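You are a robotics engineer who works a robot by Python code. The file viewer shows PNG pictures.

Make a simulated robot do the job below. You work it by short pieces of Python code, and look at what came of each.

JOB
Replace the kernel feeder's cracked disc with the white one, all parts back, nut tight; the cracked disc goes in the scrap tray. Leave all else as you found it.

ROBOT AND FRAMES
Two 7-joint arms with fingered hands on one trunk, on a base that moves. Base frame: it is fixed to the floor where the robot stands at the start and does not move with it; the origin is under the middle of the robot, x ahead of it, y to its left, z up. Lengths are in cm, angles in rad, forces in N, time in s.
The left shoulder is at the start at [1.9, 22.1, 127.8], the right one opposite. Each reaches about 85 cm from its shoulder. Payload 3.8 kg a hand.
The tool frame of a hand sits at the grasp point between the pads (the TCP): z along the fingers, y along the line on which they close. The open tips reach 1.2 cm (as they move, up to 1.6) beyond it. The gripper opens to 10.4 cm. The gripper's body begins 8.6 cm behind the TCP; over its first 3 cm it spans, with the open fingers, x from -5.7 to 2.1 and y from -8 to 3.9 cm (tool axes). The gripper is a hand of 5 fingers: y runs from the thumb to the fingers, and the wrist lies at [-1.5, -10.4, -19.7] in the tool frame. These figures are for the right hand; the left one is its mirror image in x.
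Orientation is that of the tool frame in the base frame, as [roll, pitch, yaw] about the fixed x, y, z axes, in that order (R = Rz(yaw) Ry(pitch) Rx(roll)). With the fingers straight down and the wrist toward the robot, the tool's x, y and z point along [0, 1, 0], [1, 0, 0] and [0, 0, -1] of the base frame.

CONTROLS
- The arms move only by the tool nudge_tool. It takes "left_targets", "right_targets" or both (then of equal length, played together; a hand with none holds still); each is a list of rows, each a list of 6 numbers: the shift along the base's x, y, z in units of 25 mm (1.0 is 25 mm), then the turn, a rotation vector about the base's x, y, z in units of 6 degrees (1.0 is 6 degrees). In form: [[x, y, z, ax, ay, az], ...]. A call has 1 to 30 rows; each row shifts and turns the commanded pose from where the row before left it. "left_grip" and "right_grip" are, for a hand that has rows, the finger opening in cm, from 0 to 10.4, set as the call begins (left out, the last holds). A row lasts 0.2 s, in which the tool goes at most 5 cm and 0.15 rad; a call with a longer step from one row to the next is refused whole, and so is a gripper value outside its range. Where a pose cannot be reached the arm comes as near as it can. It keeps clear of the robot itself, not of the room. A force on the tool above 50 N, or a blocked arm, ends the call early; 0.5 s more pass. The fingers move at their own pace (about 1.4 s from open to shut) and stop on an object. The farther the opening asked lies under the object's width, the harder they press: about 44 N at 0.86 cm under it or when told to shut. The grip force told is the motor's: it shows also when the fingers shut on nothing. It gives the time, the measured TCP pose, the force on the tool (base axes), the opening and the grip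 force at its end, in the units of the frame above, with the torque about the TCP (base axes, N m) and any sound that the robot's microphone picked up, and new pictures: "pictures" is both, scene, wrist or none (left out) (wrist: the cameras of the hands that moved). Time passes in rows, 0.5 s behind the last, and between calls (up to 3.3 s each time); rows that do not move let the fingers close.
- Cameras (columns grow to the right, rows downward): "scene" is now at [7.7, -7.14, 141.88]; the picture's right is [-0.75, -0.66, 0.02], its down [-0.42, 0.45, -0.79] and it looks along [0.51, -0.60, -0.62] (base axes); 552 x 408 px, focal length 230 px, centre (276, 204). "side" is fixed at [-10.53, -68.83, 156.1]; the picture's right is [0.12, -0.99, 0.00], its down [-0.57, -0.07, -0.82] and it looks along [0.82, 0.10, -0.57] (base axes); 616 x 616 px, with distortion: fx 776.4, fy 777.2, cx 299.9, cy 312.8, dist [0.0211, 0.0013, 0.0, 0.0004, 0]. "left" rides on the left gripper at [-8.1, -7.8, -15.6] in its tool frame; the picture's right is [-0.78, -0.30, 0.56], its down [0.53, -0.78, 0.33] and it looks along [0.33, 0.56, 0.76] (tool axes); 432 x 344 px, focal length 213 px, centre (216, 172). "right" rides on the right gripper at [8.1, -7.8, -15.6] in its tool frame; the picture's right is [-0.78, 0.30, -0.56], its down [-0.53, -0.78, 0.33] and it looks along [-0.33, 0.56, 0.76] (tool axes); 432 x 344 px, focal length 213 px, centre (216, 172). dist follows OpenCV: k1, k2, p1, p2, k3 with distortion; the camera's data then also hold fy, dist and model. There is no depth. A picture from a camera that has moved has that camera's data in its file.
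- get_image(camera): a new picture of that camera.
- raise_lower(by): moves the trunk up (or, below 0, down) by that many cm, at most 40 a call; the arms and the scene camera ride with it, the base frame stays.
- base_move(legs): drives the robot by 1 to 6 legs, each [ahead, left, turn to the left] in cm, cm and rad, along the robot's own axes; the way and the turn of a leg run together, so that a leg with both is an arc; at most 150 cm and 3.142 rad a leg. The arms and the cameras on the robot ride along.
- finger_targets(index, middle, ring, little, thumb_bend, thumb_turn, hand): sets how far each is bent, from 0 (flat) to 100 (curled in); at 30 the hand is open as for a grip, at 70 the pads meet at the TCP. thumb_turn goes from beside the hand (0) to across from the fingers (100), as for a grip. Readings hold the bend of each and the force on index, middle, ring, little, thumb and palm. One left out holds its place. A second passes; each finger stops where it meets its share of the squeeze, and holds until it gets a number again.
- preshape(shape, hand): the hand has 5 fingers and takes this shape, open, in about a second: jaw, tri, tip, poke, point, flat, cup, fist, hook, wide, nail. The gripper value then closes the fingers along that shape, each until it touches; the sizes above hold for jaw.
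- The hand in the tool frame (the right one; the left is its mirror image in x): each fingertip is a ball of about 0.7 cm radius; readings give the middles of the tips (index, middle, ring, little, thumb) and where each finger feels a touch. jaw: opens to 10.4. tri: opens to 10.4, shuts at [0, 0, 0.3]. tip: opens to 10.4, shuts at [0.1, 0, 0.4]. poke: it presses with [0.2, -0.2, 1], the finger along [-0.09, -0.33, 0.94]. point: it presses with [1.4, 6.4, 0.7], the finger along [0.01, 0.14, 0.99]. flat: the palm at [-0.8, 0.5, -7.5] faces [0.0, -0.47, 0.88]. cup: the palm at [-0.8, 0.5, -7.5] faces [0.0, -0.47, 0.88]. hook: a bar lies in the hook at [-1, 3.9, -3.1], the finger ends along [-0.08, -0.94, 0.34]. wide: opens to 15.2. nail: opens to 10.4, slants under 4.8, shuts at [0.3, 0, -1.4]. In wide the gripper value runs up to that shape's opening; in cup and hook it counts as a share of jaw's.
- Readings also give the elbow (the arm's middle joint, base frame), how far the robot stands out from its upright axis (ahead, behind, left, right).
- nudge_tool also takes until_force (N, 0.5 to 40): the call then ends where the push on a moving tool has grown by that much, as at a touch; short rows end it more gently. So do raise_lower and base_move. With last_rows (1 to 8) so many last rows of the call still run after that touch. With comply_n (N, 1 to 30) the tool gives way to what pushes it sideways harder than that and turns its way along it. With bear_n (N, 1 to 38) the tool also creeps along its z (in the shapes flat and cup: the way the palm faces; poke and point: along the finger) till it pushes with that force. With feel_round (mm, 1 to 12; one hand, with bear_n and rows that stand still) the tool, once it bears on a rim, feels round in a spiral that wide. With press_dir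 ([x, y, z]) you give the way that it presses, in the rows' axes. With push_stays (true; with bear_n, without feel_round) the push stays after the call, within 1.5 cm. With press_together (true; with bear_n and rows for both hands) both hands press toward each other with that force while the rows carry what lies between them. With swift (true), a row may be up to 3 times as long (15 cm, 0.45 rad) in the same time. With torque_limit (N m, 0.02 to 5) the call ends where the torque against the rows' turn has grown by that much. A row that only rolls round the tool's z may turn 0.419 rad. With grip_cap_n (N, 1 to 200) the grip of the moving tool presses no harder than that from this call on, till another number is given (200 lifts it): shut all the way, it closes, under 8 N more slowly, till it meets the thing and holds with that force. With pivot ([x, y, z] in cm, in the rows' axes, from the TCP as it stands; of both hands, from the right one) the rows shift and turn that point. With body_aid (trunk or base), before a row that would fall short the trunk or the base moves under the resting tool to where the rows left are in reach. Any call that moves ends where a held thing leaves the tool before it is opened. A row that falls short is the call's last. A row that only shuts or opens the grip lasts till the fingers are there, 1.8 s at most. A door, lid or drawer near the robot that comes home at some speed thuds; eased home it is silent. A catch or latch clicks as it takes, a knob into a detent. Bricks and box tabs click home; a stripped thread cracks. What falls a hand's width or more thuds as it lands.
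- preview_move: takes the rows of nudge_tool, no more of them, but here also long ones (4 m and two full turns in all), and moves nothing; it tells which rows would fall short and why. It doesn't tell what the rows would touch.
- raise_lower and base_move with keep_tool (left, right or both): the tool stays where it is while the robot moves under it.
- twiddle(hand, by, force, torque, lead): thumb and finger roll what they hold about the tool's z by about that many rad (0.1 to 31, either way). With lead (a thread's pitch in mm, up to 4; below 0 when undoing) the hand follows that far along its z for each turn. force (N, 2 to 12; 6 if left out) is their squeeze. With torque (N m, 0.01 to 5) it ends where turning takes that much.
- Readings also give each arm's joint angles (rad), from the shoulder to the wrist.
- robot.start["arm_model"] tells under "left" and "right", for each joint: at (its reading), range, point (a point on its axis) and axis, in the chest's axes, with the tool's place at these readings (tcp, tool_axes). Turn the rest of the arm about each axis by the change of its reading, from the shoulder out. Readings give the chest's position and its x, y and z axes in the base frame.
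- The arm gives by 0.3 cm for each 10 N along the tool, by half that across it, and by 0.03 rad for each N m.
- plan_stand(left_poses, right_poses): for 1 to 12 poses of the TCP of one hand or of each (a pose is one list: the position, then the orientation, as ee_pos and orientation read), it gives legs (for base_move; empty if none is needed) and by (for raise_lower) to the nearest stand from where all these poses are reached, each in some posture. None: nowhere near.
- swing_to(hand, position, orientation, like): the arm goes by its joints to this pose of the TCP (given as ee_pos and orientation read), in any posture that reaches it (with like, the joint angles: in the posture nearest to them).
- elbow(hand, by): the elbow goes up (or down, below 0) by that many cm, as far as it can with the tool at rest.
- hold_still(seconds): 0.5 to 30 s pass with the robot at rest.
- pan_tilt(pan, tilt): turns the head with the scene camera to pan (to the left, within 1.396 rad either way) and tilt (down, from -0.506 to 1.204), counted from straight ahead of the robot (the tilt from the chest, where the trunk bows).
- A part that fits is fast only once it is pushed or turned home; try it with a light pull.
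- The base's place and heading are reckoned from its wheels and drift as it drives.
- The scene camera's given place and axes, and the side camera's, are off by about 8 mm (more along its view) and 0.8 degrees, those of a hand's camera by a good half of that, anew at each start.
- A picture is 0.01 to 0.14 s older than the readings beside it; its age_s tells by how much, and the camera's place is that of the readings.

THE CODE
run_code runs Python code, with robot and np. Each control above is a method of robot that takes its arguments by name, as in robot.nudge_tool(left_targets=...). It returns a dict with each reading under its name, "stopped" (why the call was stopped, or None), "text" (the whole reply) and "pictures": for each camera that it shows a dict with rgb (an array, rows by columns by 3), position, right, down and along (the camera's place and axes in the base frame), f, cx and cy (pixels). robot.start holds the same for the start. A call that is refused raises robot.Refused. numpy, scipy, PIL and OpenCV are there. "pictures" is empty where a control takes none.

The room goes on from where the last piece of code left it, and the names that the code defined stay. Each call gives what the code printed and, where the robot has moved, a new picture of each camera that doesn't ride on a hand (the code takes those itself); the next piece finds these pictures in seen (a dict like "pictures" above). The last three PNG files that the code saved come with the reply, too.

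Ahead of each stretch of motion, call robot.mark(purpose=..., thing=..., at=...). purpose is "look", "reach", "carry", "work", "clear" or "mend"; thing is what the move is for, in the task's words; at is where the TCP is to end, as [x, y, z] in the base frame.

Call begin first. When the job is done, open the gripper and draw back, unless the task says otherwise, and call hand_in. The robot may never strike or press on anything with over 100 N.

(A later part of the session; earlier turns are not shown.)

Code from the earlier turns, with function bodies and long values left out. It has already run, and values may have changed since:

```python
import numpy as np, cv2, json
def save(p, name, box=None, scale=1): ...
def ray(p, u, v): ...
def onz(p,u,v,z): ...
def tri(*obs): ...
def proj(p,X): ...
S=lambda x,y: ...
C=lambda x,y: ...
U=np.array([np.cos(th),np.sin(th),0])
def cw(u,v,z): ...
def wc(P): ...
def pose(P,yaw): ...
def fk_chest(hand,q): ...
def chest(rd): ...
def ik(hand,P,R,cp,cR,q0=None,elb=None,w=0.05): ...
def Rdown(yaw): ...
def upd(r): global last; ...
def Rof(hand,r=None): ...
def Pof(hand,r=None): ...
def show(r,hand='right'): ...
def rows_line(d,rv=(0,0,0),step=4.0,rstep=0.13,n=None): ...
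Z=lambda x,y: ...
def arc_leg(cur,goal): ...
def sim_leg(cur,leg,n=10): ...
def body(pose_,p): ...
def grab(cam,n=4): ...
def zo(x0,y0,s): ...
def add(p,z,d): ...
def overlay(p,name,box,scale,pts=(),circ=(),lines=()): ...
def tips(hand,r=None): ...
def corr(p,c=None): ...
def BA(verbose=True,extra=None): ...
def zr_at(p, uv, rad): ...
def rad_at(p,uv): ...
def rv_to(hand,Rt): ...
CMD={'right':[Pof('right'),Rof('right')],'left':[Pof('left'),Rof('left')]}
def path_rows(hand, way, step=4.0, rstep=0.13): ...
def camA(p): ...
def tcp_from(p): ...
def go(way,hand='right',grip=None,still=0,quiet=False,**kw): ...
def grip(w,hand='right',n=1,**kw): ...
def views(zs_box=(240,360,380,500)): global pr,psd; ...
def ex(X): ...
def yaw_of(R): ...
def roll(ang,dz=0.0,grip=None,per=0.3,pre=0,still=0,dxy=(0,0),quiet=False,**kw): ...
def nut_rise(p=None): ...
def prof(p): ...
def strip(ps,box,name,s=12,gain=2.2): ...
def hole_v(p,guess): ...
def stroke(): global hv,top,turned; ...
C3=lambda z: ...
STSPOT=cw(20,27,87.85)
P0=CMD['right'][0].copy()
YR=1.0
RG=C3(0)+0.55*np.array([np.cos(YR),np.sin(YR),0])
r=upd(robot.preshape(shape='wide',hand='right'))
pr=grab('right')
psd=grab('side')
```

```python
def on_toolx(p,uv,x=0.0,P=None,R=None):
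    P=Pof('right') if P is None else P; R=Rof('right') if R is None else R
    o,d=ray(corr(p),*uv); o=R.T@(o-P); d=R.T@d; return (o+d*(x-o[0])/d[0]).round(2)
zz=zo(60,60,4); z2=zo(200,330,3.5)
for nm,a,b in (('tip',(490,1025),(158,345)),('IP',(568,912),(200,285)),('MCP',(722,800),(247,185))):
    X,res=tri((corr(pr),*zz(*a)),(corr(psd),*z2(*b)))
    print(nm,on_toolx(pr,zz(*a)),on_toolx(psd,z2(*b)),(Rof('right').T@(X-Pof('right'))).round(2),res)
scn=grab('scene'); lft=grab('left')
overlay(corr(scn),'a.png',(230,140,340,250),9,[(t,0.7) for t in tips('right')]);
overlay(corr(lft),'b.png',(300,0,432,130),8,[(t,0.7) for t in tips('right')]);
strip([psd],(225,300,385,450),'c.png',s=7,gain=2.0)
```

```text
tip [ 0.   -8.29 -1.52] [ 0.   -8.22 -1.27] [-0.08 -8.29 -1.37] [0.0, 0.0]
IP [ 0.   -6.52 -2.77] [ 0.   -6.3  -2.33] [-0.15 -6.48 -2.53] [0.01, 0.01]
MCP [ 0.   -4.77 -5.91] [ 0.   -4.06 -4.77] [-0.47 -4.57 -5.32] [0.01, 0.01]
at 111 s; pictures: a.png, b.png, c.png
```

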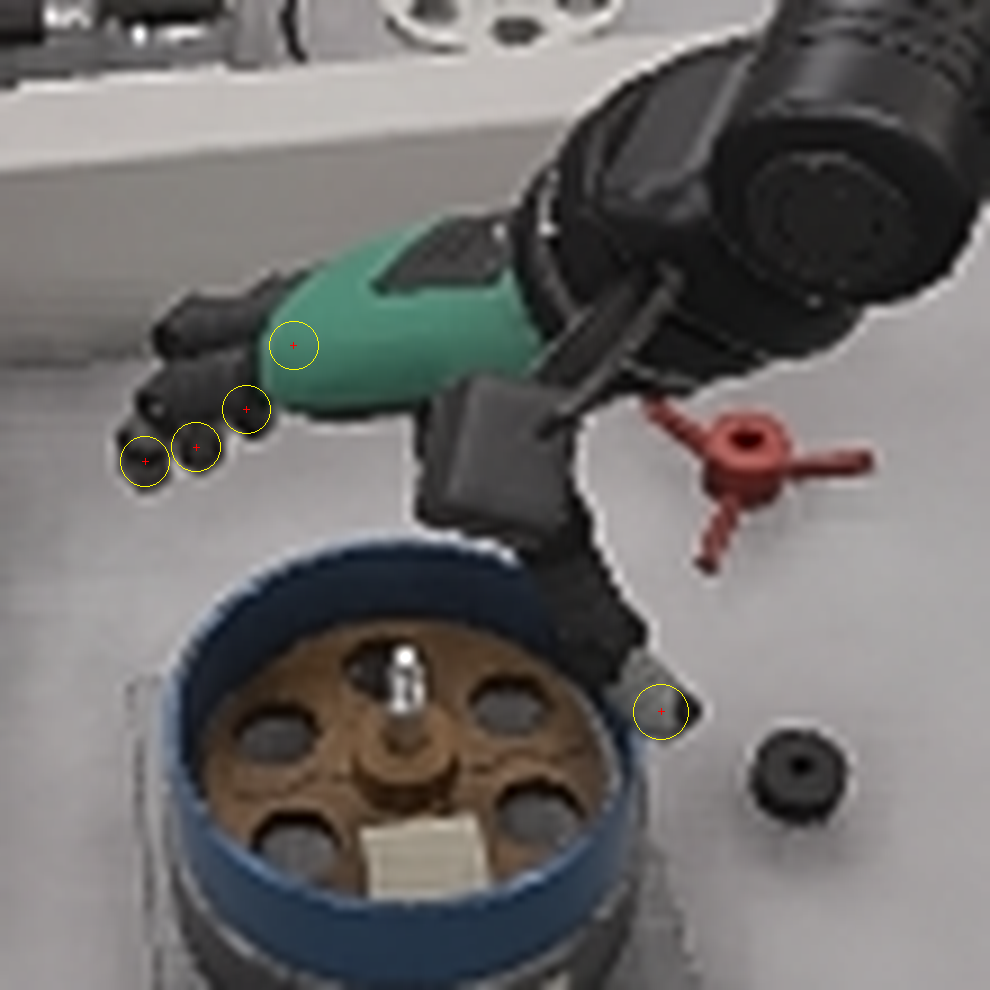

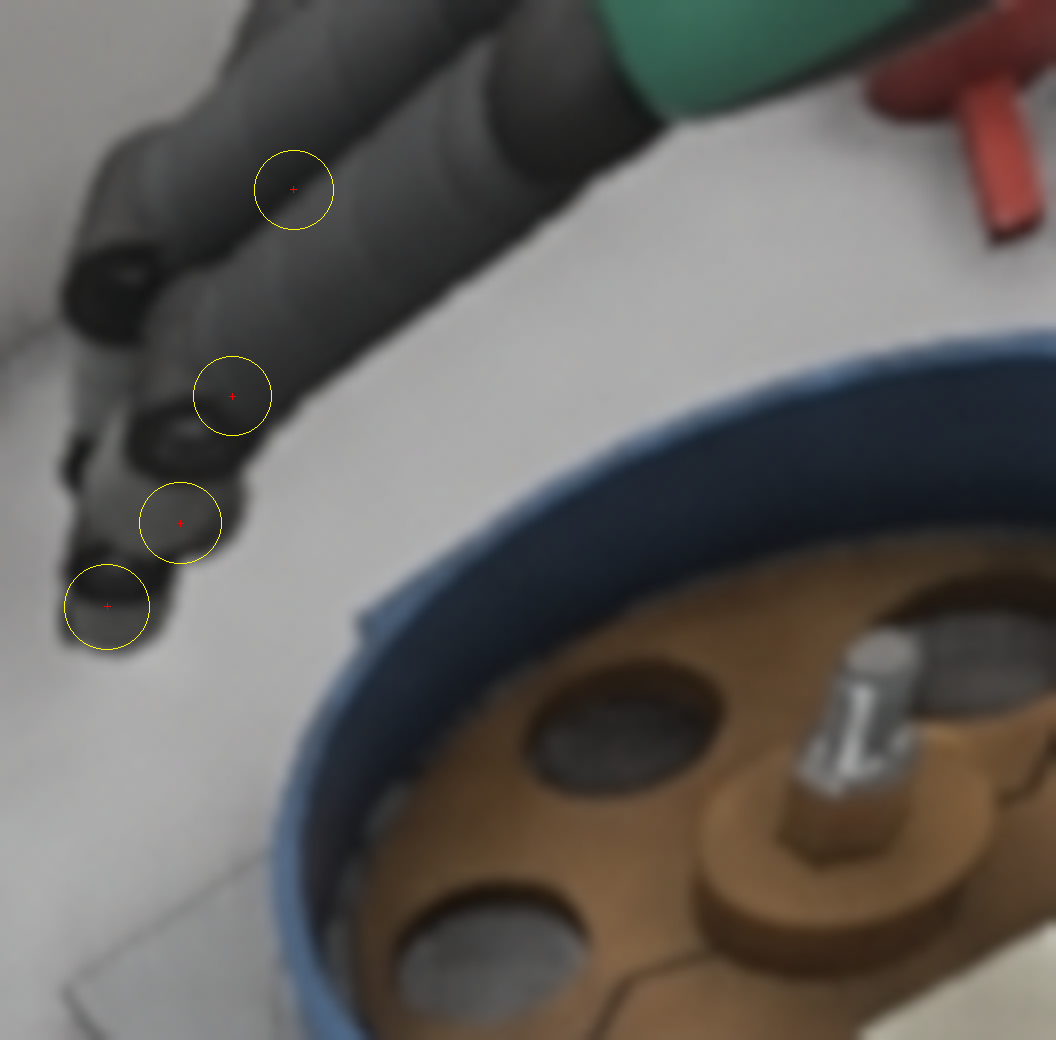

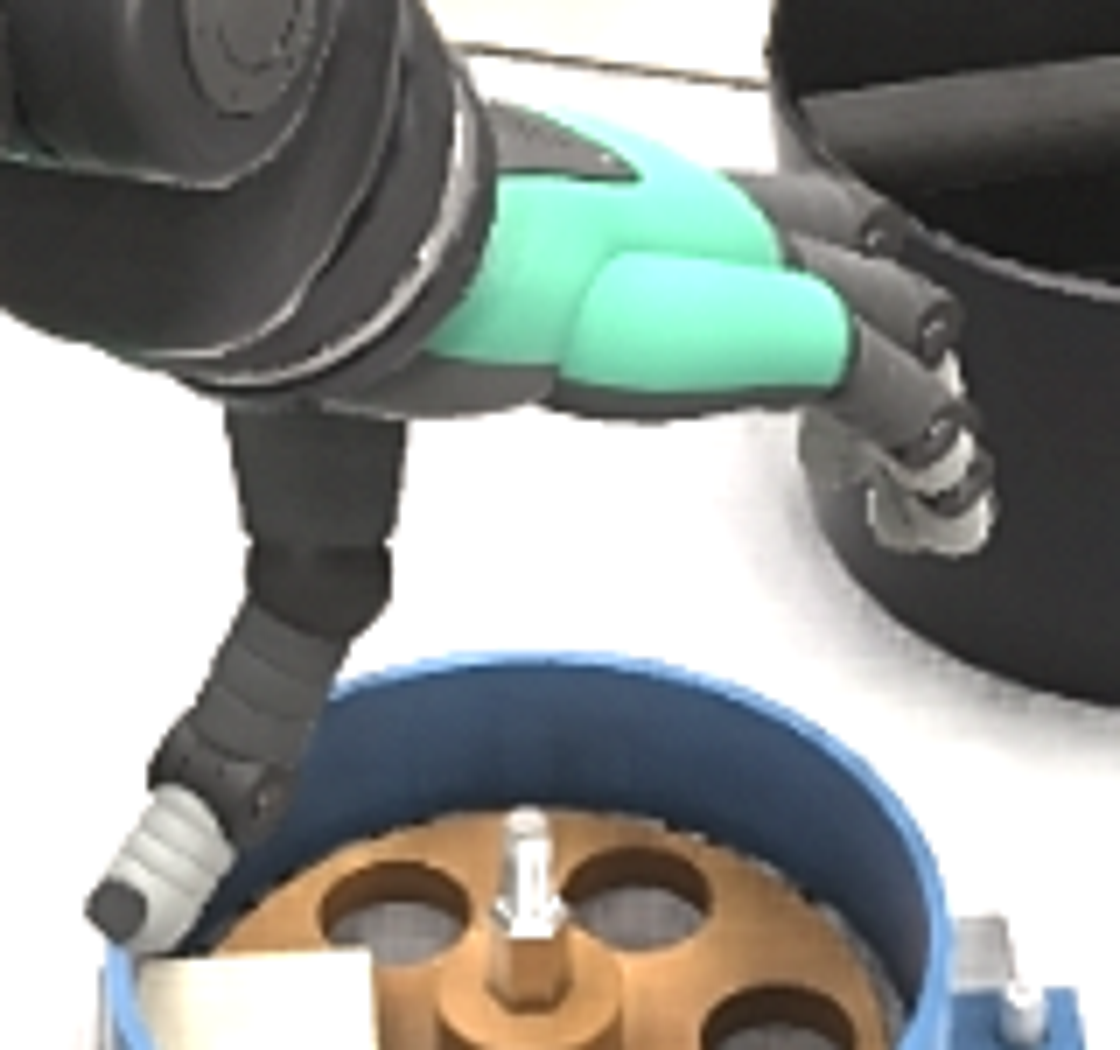

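```python
ring_ref=dict(pic=pr,side=psd,left=lft,scene=scn)
ty=np.array([np.sin(YR),-np.cos(YR),0])
RP=C3(0)+6.80*ty
robot.mark(purpose='reach',thing='blue ring',at=list((RP+[0,0,93.25]).round(1)))
r=upd(robot.preshape(shape='tri',hand='right')); print(r['right_fingertips'],r['right_bend'])
r=go([(RP+[0,0,98.0],None,2.0)],grip=2.8,still=1); print(r['right_fingertips'])
pr=grab('right'); psd=grab('side')
overlay(corr(pr),'a.png',(60,100,300,340),4.5,[(t,0.7) for t in tips('right')],[(C3(94.1),7.0),(C3(94.1),6.65)]);
overlay(corr(psd),'b.png',(220,330,420,560),5,[(t,0.7) for t in tips('right')],[(C3(94.1),7.0)]);
```

```text
[[0.92, 5.5, 0.45], [-0.92, 5.97, 0.29], [-2.45, -0.61, -4.92], [-3.68, -0.75, -5.58], [0.16, -6.05, 0.22]] [32.0, 30.0, 91.0, 92.0, 30.0, 98.0]
stopped: None | t 113.5
right pos [61.29, -63.76, 98.09] ori [-3.135, 0.007, 0.999] F [-0.2, -0.4, 0.1] T [0.01, 0.01, 0.01] w 3.23 gf 0.7
   ff [0.0, 0.0, 0.0, 0.0, 0.1, 0.1] q [1.201, 0.613, -1.333, 1.625, 1.117, -0.956, 0.204] elb [22.84, -44.1, 118.47]
    right joints allow a turn about the tool's z of : [2.793, -1.571]
  meas-cmd [0.02 0.21 0.09] [-0.002  0.009 -0.001]
[[0.9, 2.26, 0.43], [-0.96, 2.2, 0.46], [-2.57, -0.7, -5.59], [-3.67, -0.75, -6.25], [0.05, -2.39, 0.31]]
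at 113 s; pictures: scene, side, a.png, b.png
```

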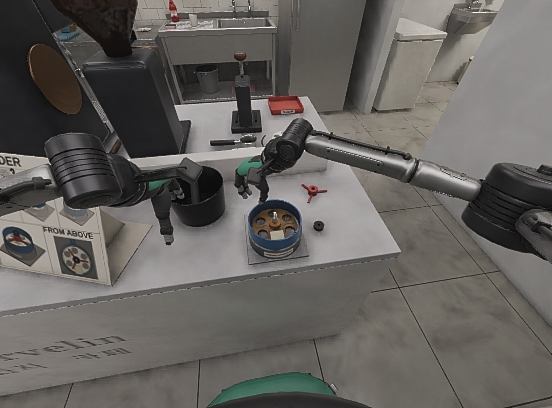

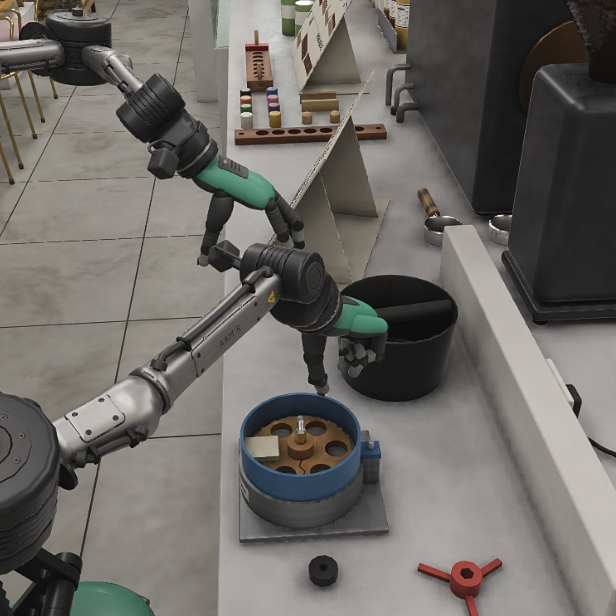

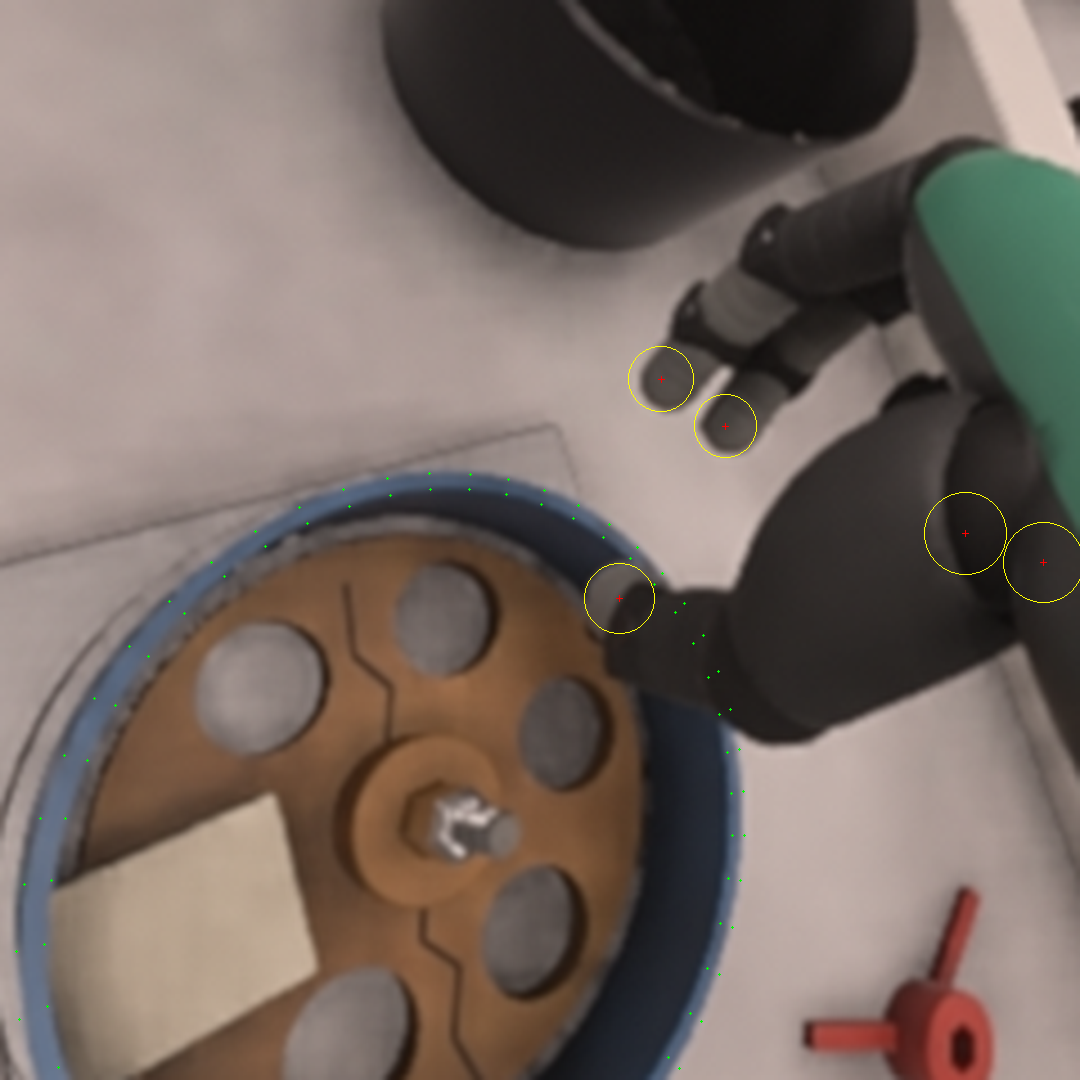

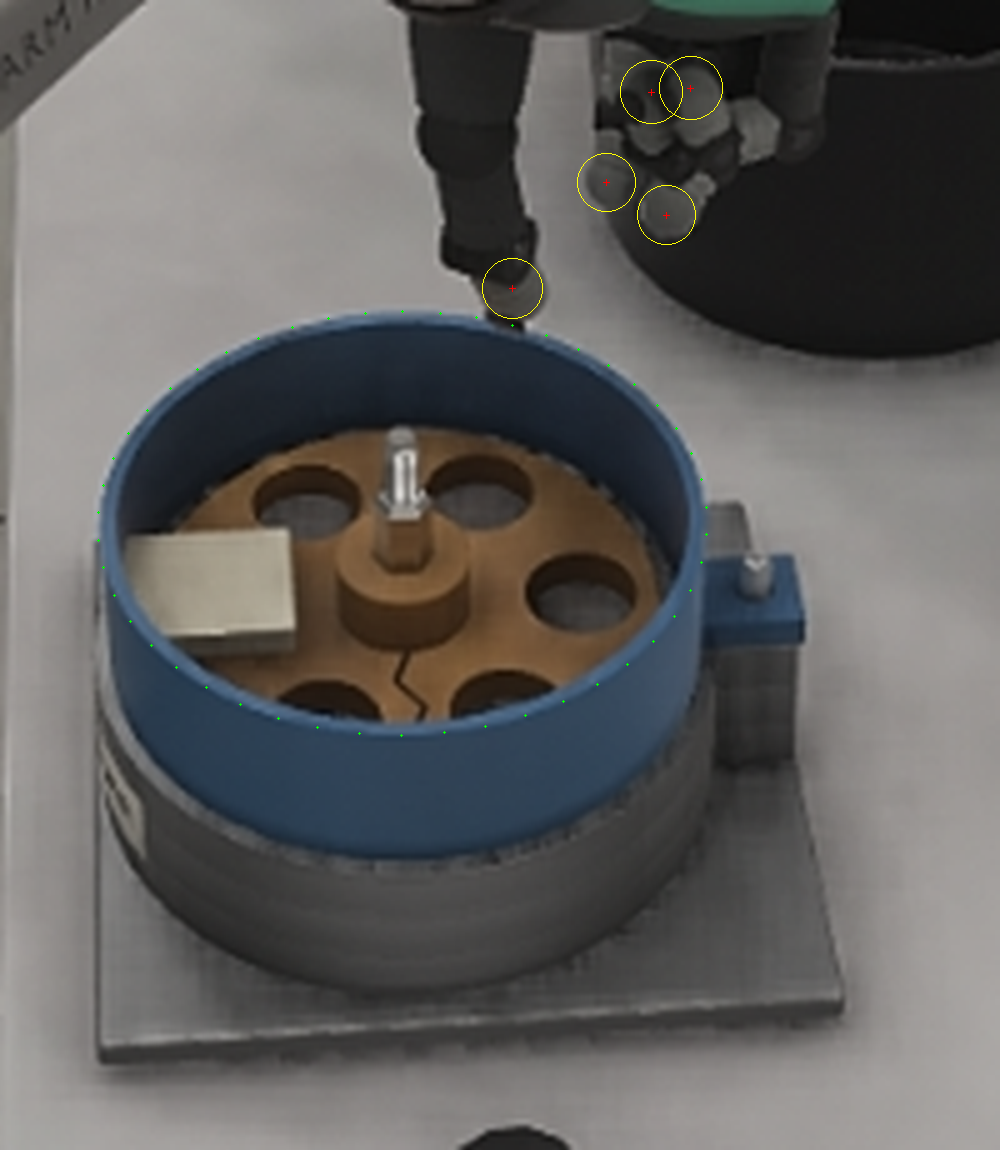

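```python
r=go([(RP+[0,0,93.25],None,1.3)],until_force=6)
if not r['stopped']:
    ring_pre=dict(pic=grab('right'),side=grab('side'))
    r=grip(0,n=1,grip_cap_n=38)
    pr=grab('right'); psd=grab('side')
    ring_grasp=dict(pic=pr,side=psd,cmd=[CMD['right'][0].copy(),CMD['right'][1].copy()],r=r)
    overlay(corr(pr),'a.png',(30,100,300,344),4,[],[(C3(94.1),7.0),(C3(94.1),6.65)]);
    overlay(corr(psd),'b.png',(220,330,420,560),5,[],[(C3(94.1),7.0)]);
```

```text
stopped: None | t 115.8
right pos [61.34, -63.94, 93.25] ori [-3.135, 0.007, 0.999] F [-0.4, -0.2, 0.3] T [-0.01, -0.01, -0.01] w 2.82 gf 0.1
   ff [0.0, 0.0, 0.1, 0.0, 0.1, 0.1] q [1.126, 0.588, -1.36, 1.564, 1.061, -0.874, 0.187] elb [23.22, -43.3, 116.29]
    right joints allow a turn about the tool's z of : [2.618, -1.396]
  meas-cmd [0.07 0.03 0.  ] [-0.002  0.009 -0.001]
stopped: None | t 117.6
right pos [61.39, -63.82, 93.18] ori [-3.135, 0.007, 0.999] F [0.2, -0.4, 0.1] T [-0.02, -0.03, -0.08] w 0.05 gf 38.3
   ff [16.8, 9.5, 0.0, 0.0, 25.3, 0.0] q [1.126, 0.588, -1.36, 1.562, 1.059, -0.873, 0.187] elb [23.27, -43.37, 116.28]
    left_mean force : [0.08, -0.01, -0.08]
    right_mean force : [0.54, -0.19, 0.14]
    right_touch : [[1.21, 0.04, 0.37], [-0.88, 0.11, 0.32], None, None, [0.15, -0.18, 0.32]]
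    right joints allow a turn about the tool's z of : [2.618, -1.396]
  tips [[1.19, 0.47, 0.41], [-0.92, 0.5, 0.26], [-2.52, -0.73, -5.75], [-3.65, -0.77, -6.46], [0.14, -0.65, 0.17]]
at 118 s; pictures: scene, side, a.png, b.png
```

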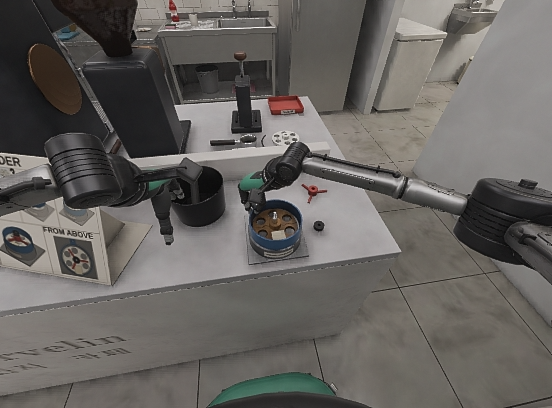

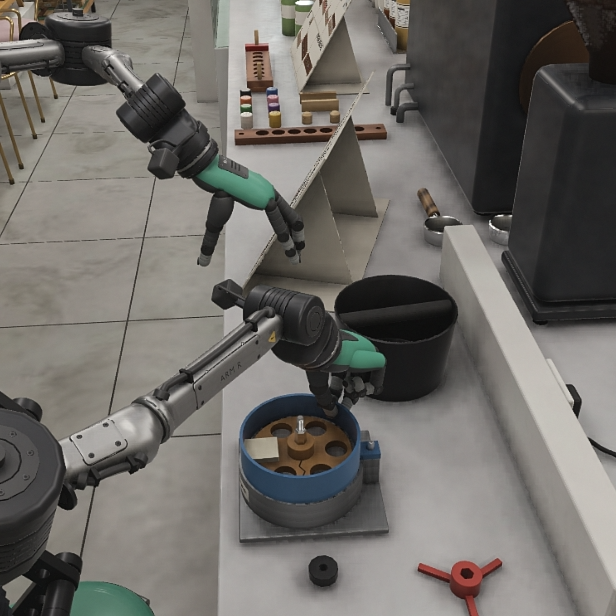

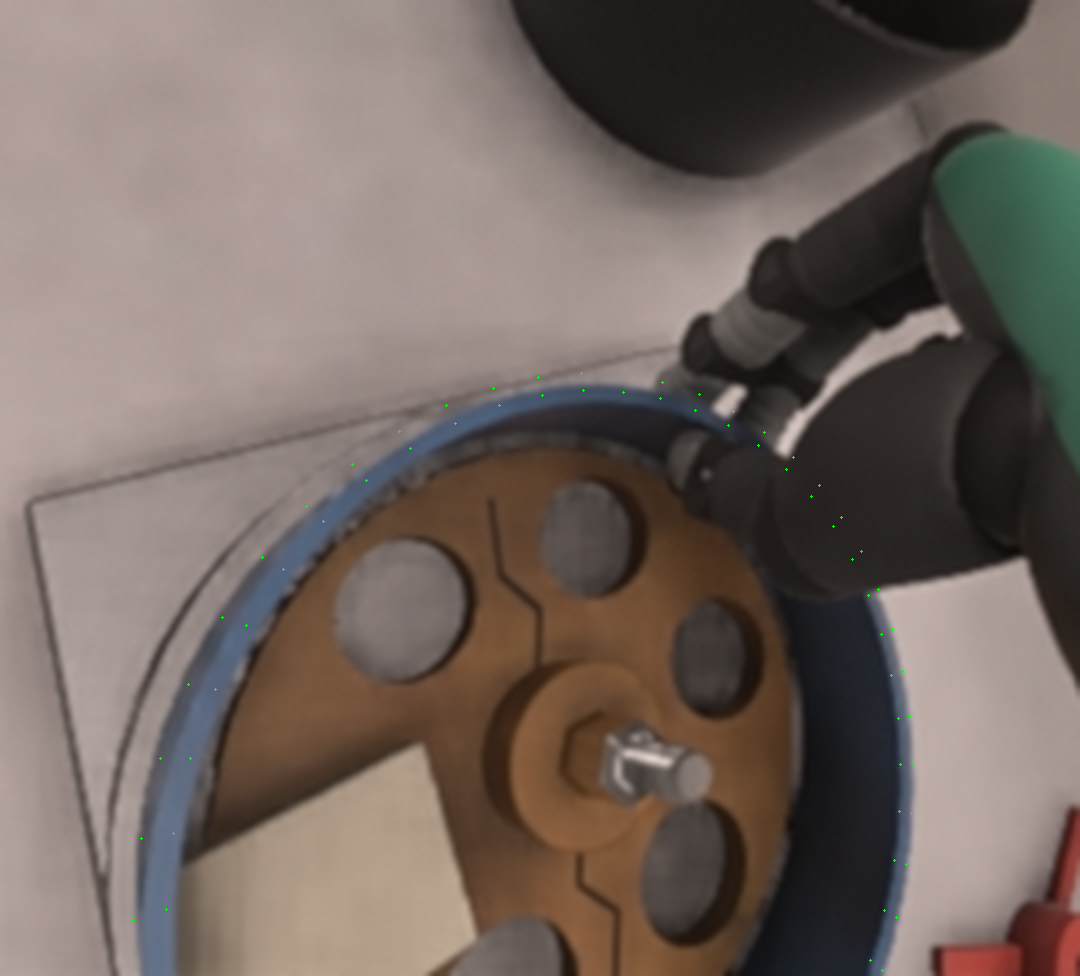

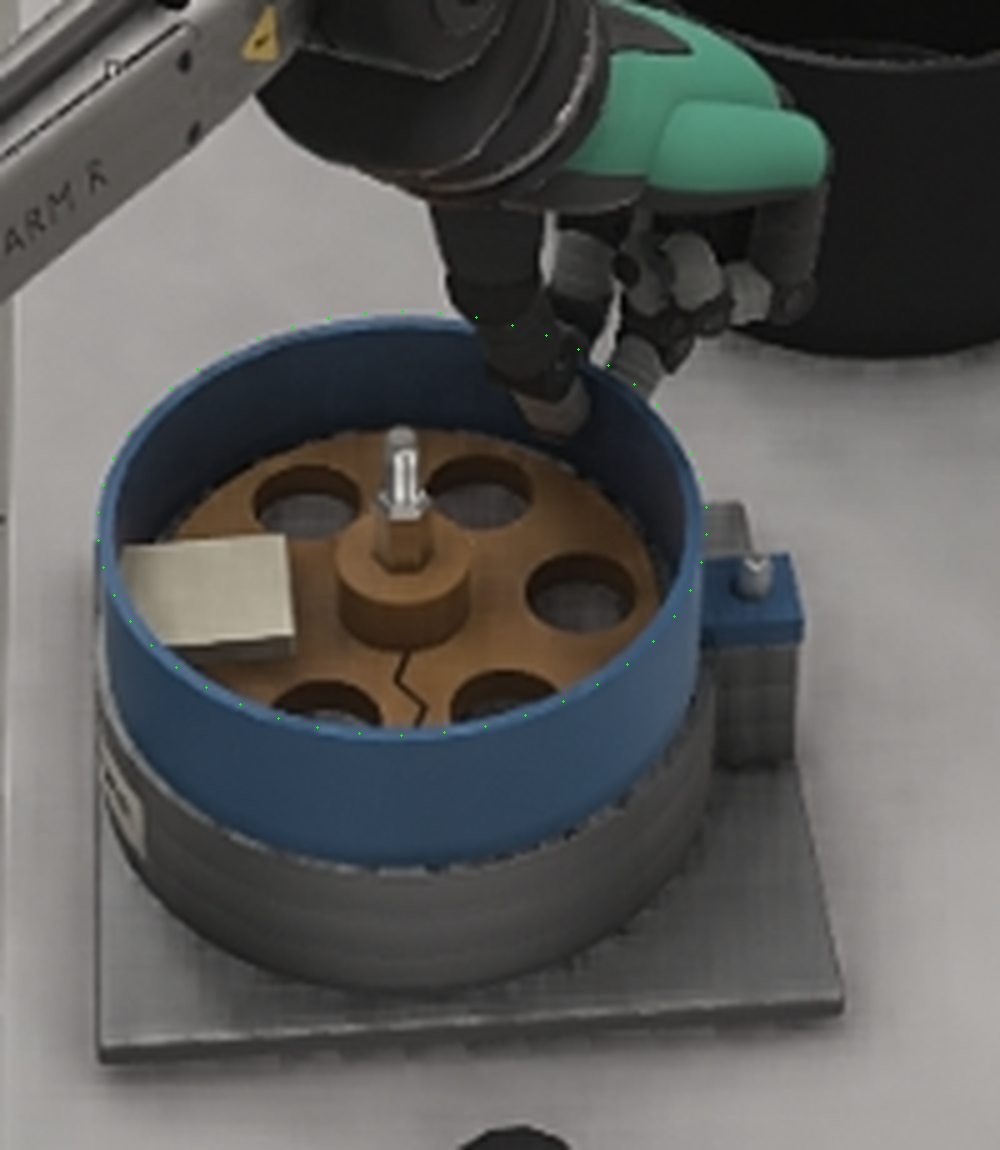

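```python
RINGSPOT=cw(11,11,0)
robot.mark(purpose='carry',thing='blue ring',at=list((RINGSPOT+6.8*ty+[0,0,88.5]).round(1)))
P0=CMD['right'][0].copy()
r=go([(P0+[0,0,2.4],None,0.4),(P0+[0,0,8.5],None,1.0)],until_force=7,still=2)
pr=grab('right'); psd=grab('side')
ring_up=dict(pic=pr,side=psd,cmd=[CMD['right'][0].copy(),CMD['right'][1].copy()],r=r)
dz=CMD['right'][0][2]-P0[2]
overlay(corr(pr),'a.png',(30,100,300,344),4,[],[(C3(94.1+dz),7.0),(C3(94.1+dz),6.65)]);
overlay(corr(psd),'b.png',(220,310,420,560),5,[],[(C3(94.1+dz),7.0)]);
```

```text
stopped: None | t 122.1
right pos [61.21, -63.89, 101.71] ori [-3.136, 0.001, 0.999] F [-1.0, -0.1, -0.8] T [-0.02, -0.04, 0.01] w 0.0 gf 37.9
   ff [18.7, 16.3, 0.0, 0.0, 34.9, 0.0] q [1.25, 0.623, -1.297, 1.655, 1.166, -1.025, 0.208] elb [22.44, -44.23, 119.52]
    left_mean force : [-0.31, 0.34, 0.14]
    right_mean force : [0.4, 0.0, -0.58]
    right_touch : [[0.95, 0.08, 0.35], [-0.92, 0.1, 0.25], None, None, [0.1, -0.2, 0.17]]
    right joints allow a turn about the tool's z of : [2.793, -1.571]
  meas-cmd [-0.06  0.08 -0.04] [ 0.002  0.005 -0.001]
at 122 s; pictures: scene, side, a.png, b.png
```

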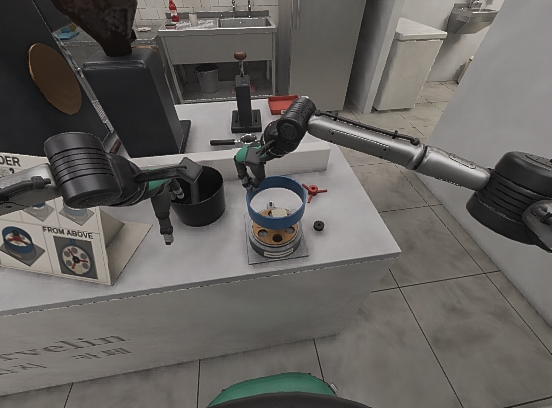

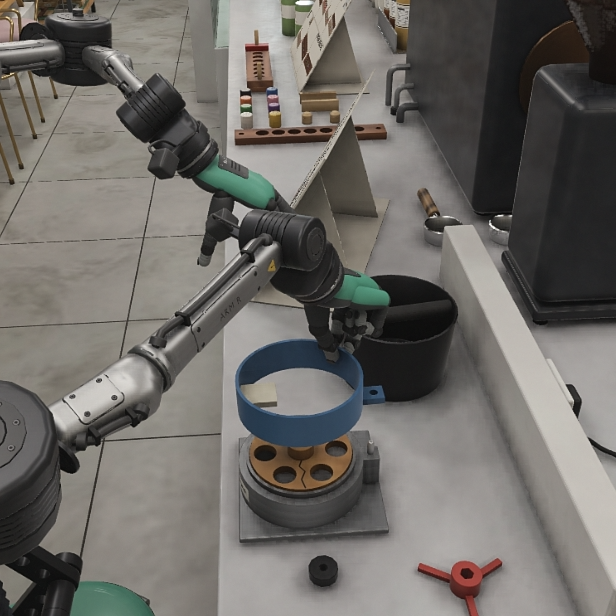

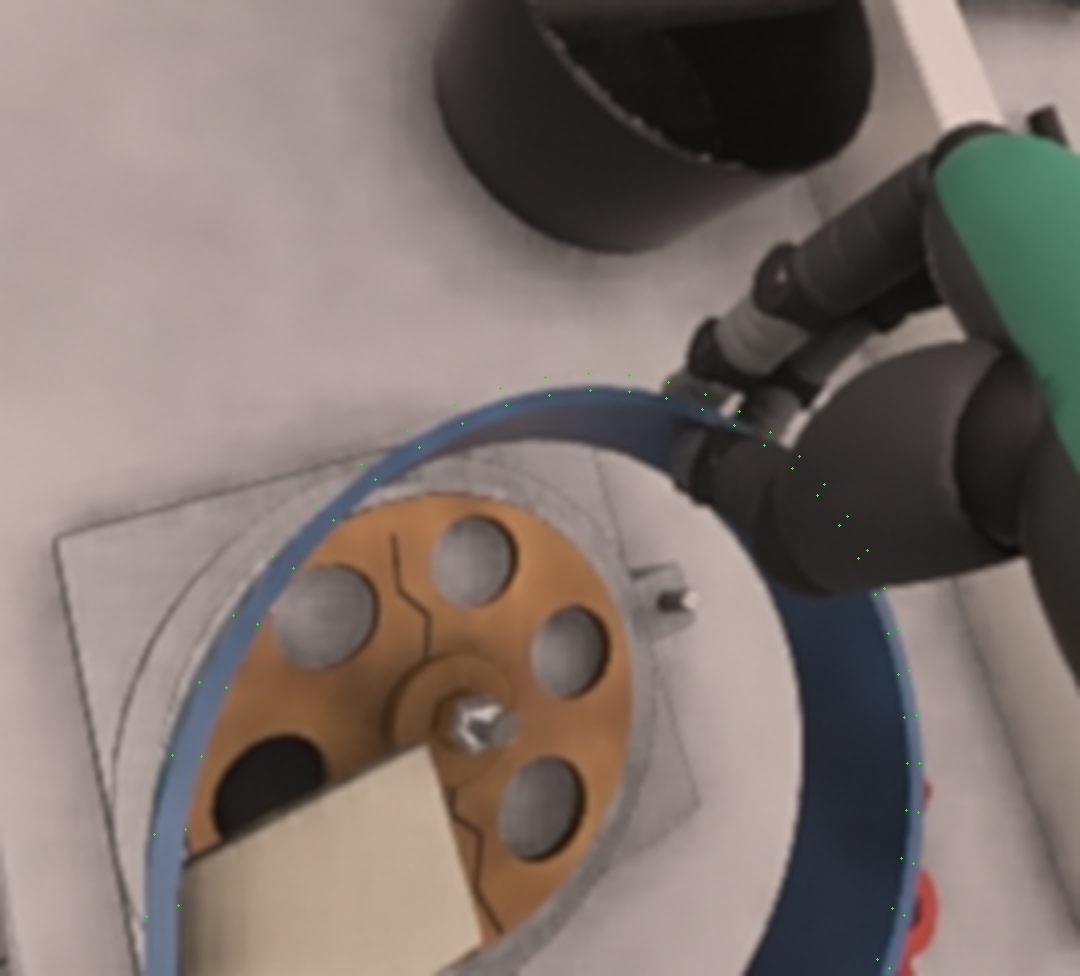

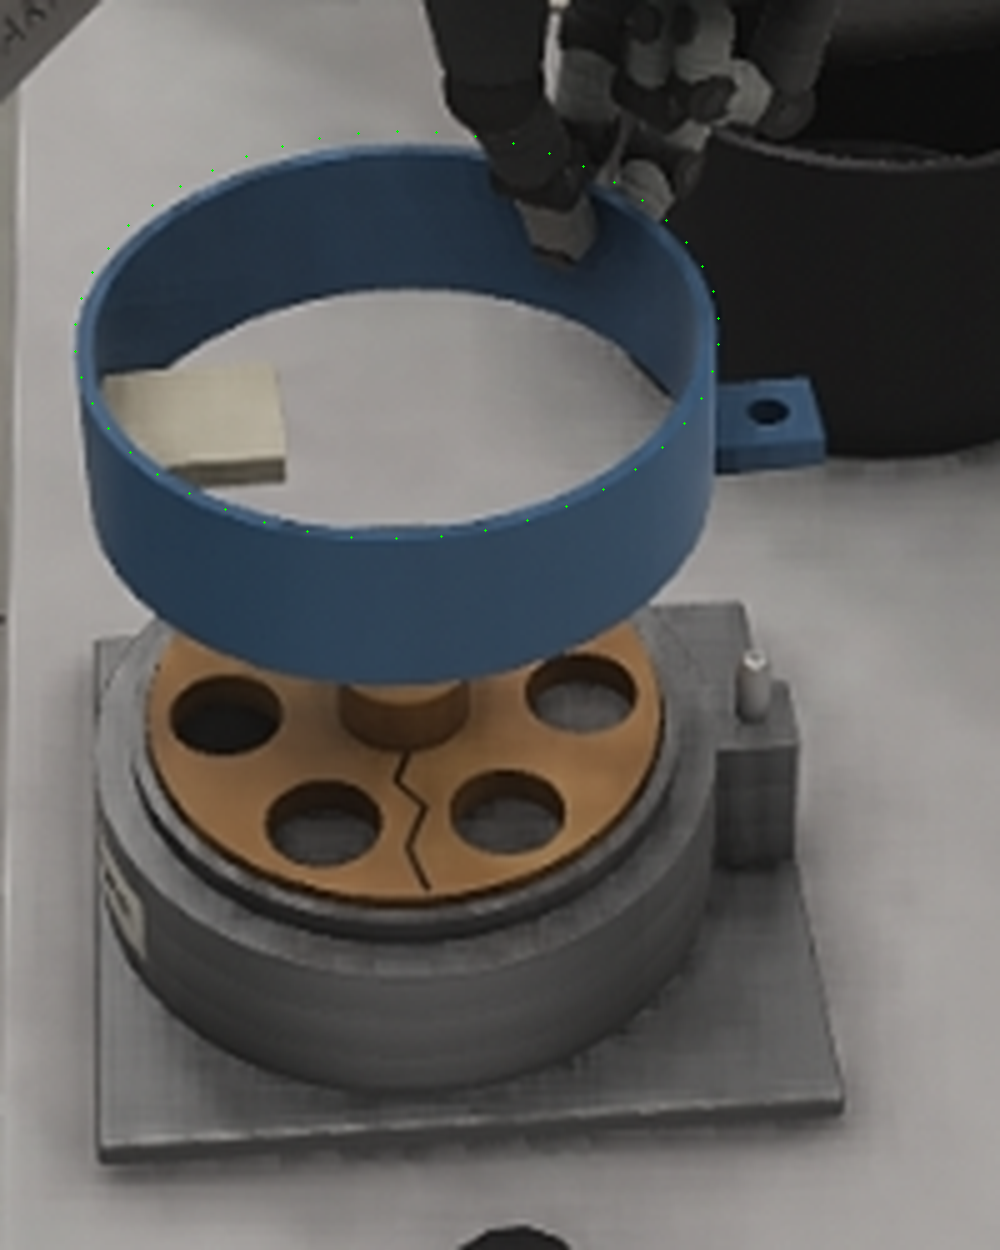

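```python
T=RINGSPOT+6.8*ty
print(robot.preview_move(right_targets=[list((T+[0,0,88]-CMD['right'][0])/2.5)+[0,0,0]])['text'][:200])
r=go([(T+6*U+[0,0,101],None),(T+1.0*U+[0,0,97],None),(T+[0,0,89.7],None,3)])
r=go([(T+[0,0,87.4],None,0.3)],until_force=2.5)
pr=grab('right'); psd=grab('side')
overlay(corr(pr),'a.png',(30,100,300,344),4);
overlay(corr(psd),'b.png',(220,380,520,616),4);
```

```text
every row is in reach
right fingertips at the last pose, as now bent (base frame): [[38.4, -68.5, 87.6], [37.4, -70.0, 87.7], [35.8, -70.9, 94.5], [35.0, -71.8, 95.0], [36.9, -68.6, 87.8]]
stopped: None | t 125.3
right pos [37.39, -68.97, 89.89] ori [-3.136, 0.001, 0.999] F [-1.1, -0.3, -0.9] T [0.01, -0.06, -0.02] w 0.0 gf 38.1
   ff [19.5, 15.0, 0.0, 0.0, 34.5, 0.0] q [0.97, 1.019, -1.218, 1.454, 1.609, -0.766, -0.567] elb [12.42, -37.1, 118.04]
    right_touch : [[0.95, 0.11, 0.32], [-0.83, 0.04, 0.3], None, None, [0.13, -0.24, 0.19]]
    right joints allow a turn about the tool's z of : [3.316, -1.222]
  meas-cmd [-0.11  0.08  0.19] [ 0.002  0.005 -0.001]
stopped: stopped in row 8 (right hand): the force on the tool changed by as much as was asked; the commanded pose now lies on the row's line, as far along as the tool got | t 127.3
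right pos [37.63, -69.13, 88.27] ori [-3.136, 0.001, 0.999] F [-1.3, -0.8, -0.2] T [0.0, -0.06, -0.01] w 0.0 gf 38.3
   ff [20.6, 14.6, 0.0, 0.1, 35.3, 0.1] q [0.946, 0.997, -1.216, 1.419, 1.611, -0.744, -0.592] elb [12.6, -37.16, 117.27]
    right_touch : [[0.84, 0.14, 0.39], [-0.93, 0.07, 0.3], None, None, [0.0, -0.2, 0.23]]
    right joints allow a turn about the tool's z of : [3.316, -1.222]
    stopped in row 8 (right hand) : the force on the tool changed by as much as was asked; the commanded pose now lies on the row's line, as far along as the tool got
  (cmd resynced)
at 127 s; pictures: scene, side, a.png, b.png
```

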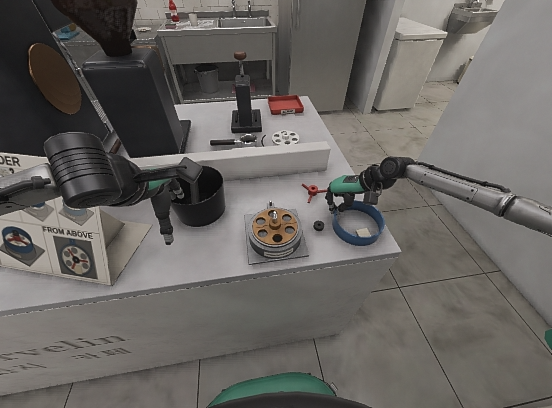

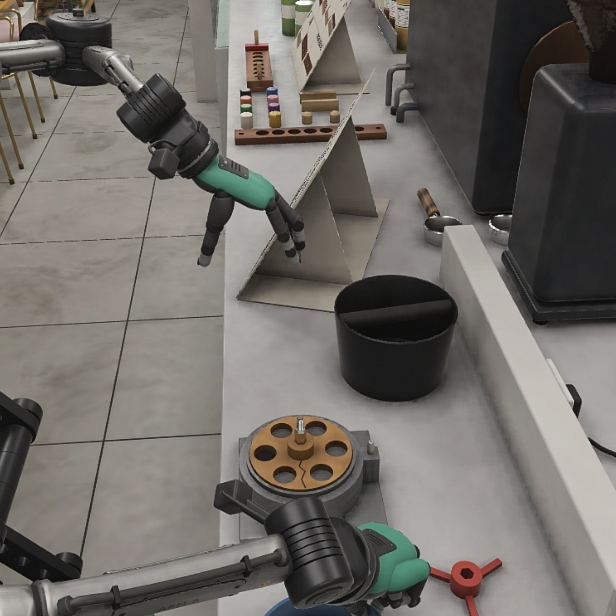

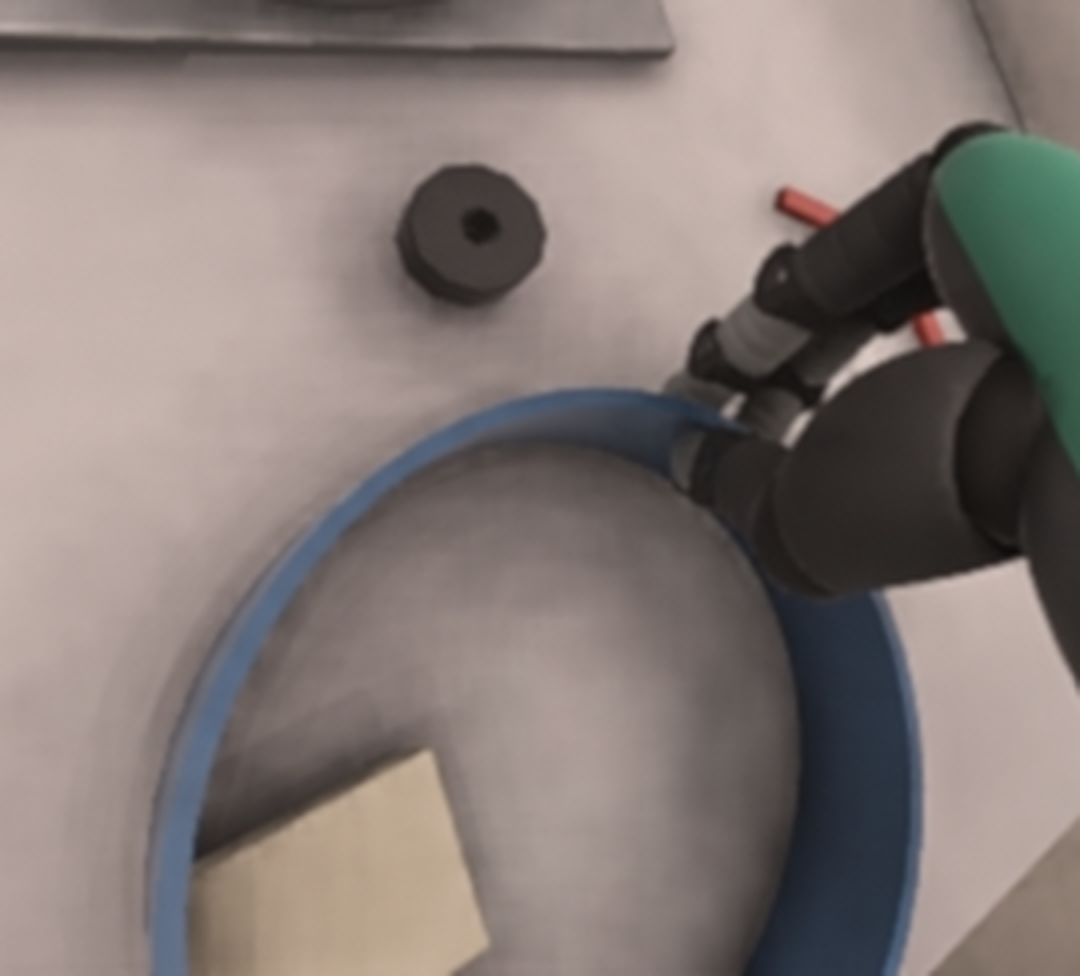

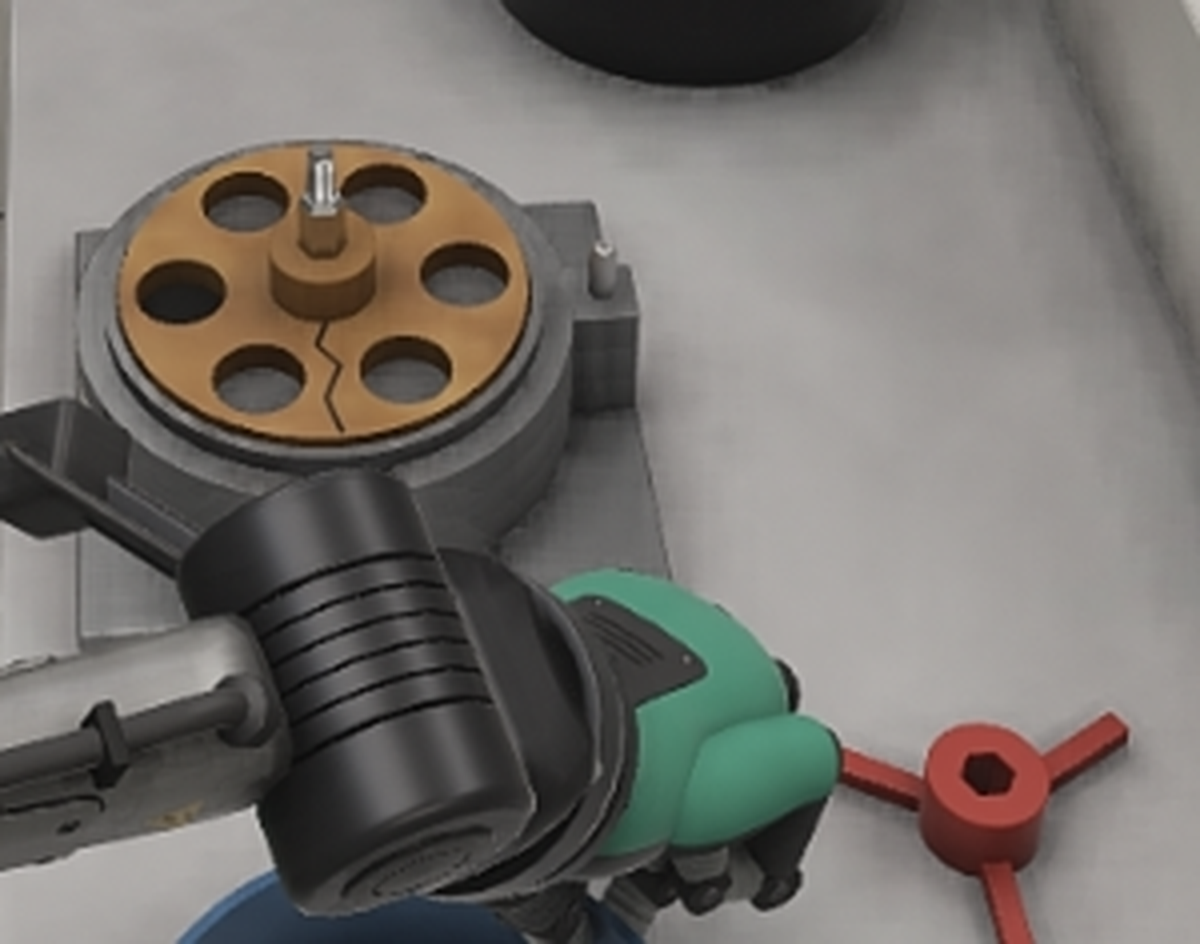

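```python
ring_set=dict(P=Pof('right'),R=Rof('right'),pic=pr,side=psd); side_disc=psd
CMD['right']=[np.array([T[0],T[1],88.22]),Rdown(YR)]
robot.mark(purpose='clear',thing='blue ring',at=[T[0],T[1],93])
r=grip(2.6)
ring_rel=dict(pic=grab('right'),side=grab('side'),P=Pof('right'))
robot.mark(purpose='reach',thing='cracked disc',at=[55.55,-60.3,92.4])
P0=CMD['right'][0].copy()
YD=0.55
r=go([(P0+[0,0,3],None,3),(P0+[3,1.5,10.5],Rdown(0.9)),(C3(100)+[-3,-1.5,0],Rdown(YD+0.05)),(C3(98.5),Rdown(YD))],grip=5.0,still=1)
pr=grab('right'); psd=grab('side'); lft=grab('left')
disc_hover=dict(pic=pr,side=psd,left=lft,cmd=[CMD['right'][0].copy(),CMD['right'][1].copy()])
overlay(corr(pr),'a.png',(100,120,280,300),6,[],[(C3(92.6),1.5),(C3(91.05),6.0)]);
overlay(corr(side_disc),'b.png',(235,405,385,505),8,[],[(C3(92.6),1.5),(C3(91.05),1.5),(C3(91.05),6.0)]);
overlay(corr(lft),'c.png',(312,60,432,200),8,[],[(C3(92.6),1.5),(C3(91.05),1.5),(C3(91.05),6.0)]);
```

```text
stopped: None | t 128.8
right pos [37.63, -69.09, 88.27] ori [-3.136, -0.001, 0.998] F [0.8, 0.2, 0.1] T [0.02, 0.04, 0.02] w 2.76 gf 0.0
   ff [0.1, 0.0, 0.0, 0.0, 0.0, 0.0] q [0.946, 0.997, -1.218, 1.421, 1.609, -0.745, -0.59] elb [12.6, -37.16, 117.27]
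    left_mean force : [-0.15, -0.02, 0.23]
    right_mean force : [-0.15, -0.05, 0.22]
    right joints allow a turn about the tool's z of : [3.316, -1.222]
  tips [[0.9, 2.0, 0.45], [-0.94, 1.91, 0.38], [-2.54, -0.65, -5.62], [-3.7, -0.77, -6.32], [0.0, -2.16, 0.25]]
stopped: None | t 132.0
right pos [55.61, -60.49, 98.54] ori [-3.137, 0.006, 0.553] F [0.6, 0.0, -0.4] T [-0.03, -0.01, 0.03] w 4.83 gf 0.0
   ff [0.1, 0.0, 0.0, 0.0, 0.0, 0.0] q [1.1, 0.787, -1.276, 1.97, 0.754, -1.187, 0.84] elb [18.03, -41.82, 117.31]
    right joints allow a turn about the tool's z of : [2.269, -3.491]
  meas-cmd [ 0.06 -0.19  0.04] [0.001 0.008 0.003]
at 132 s; pictures: scene, side, a.png, b.png, c.png
```

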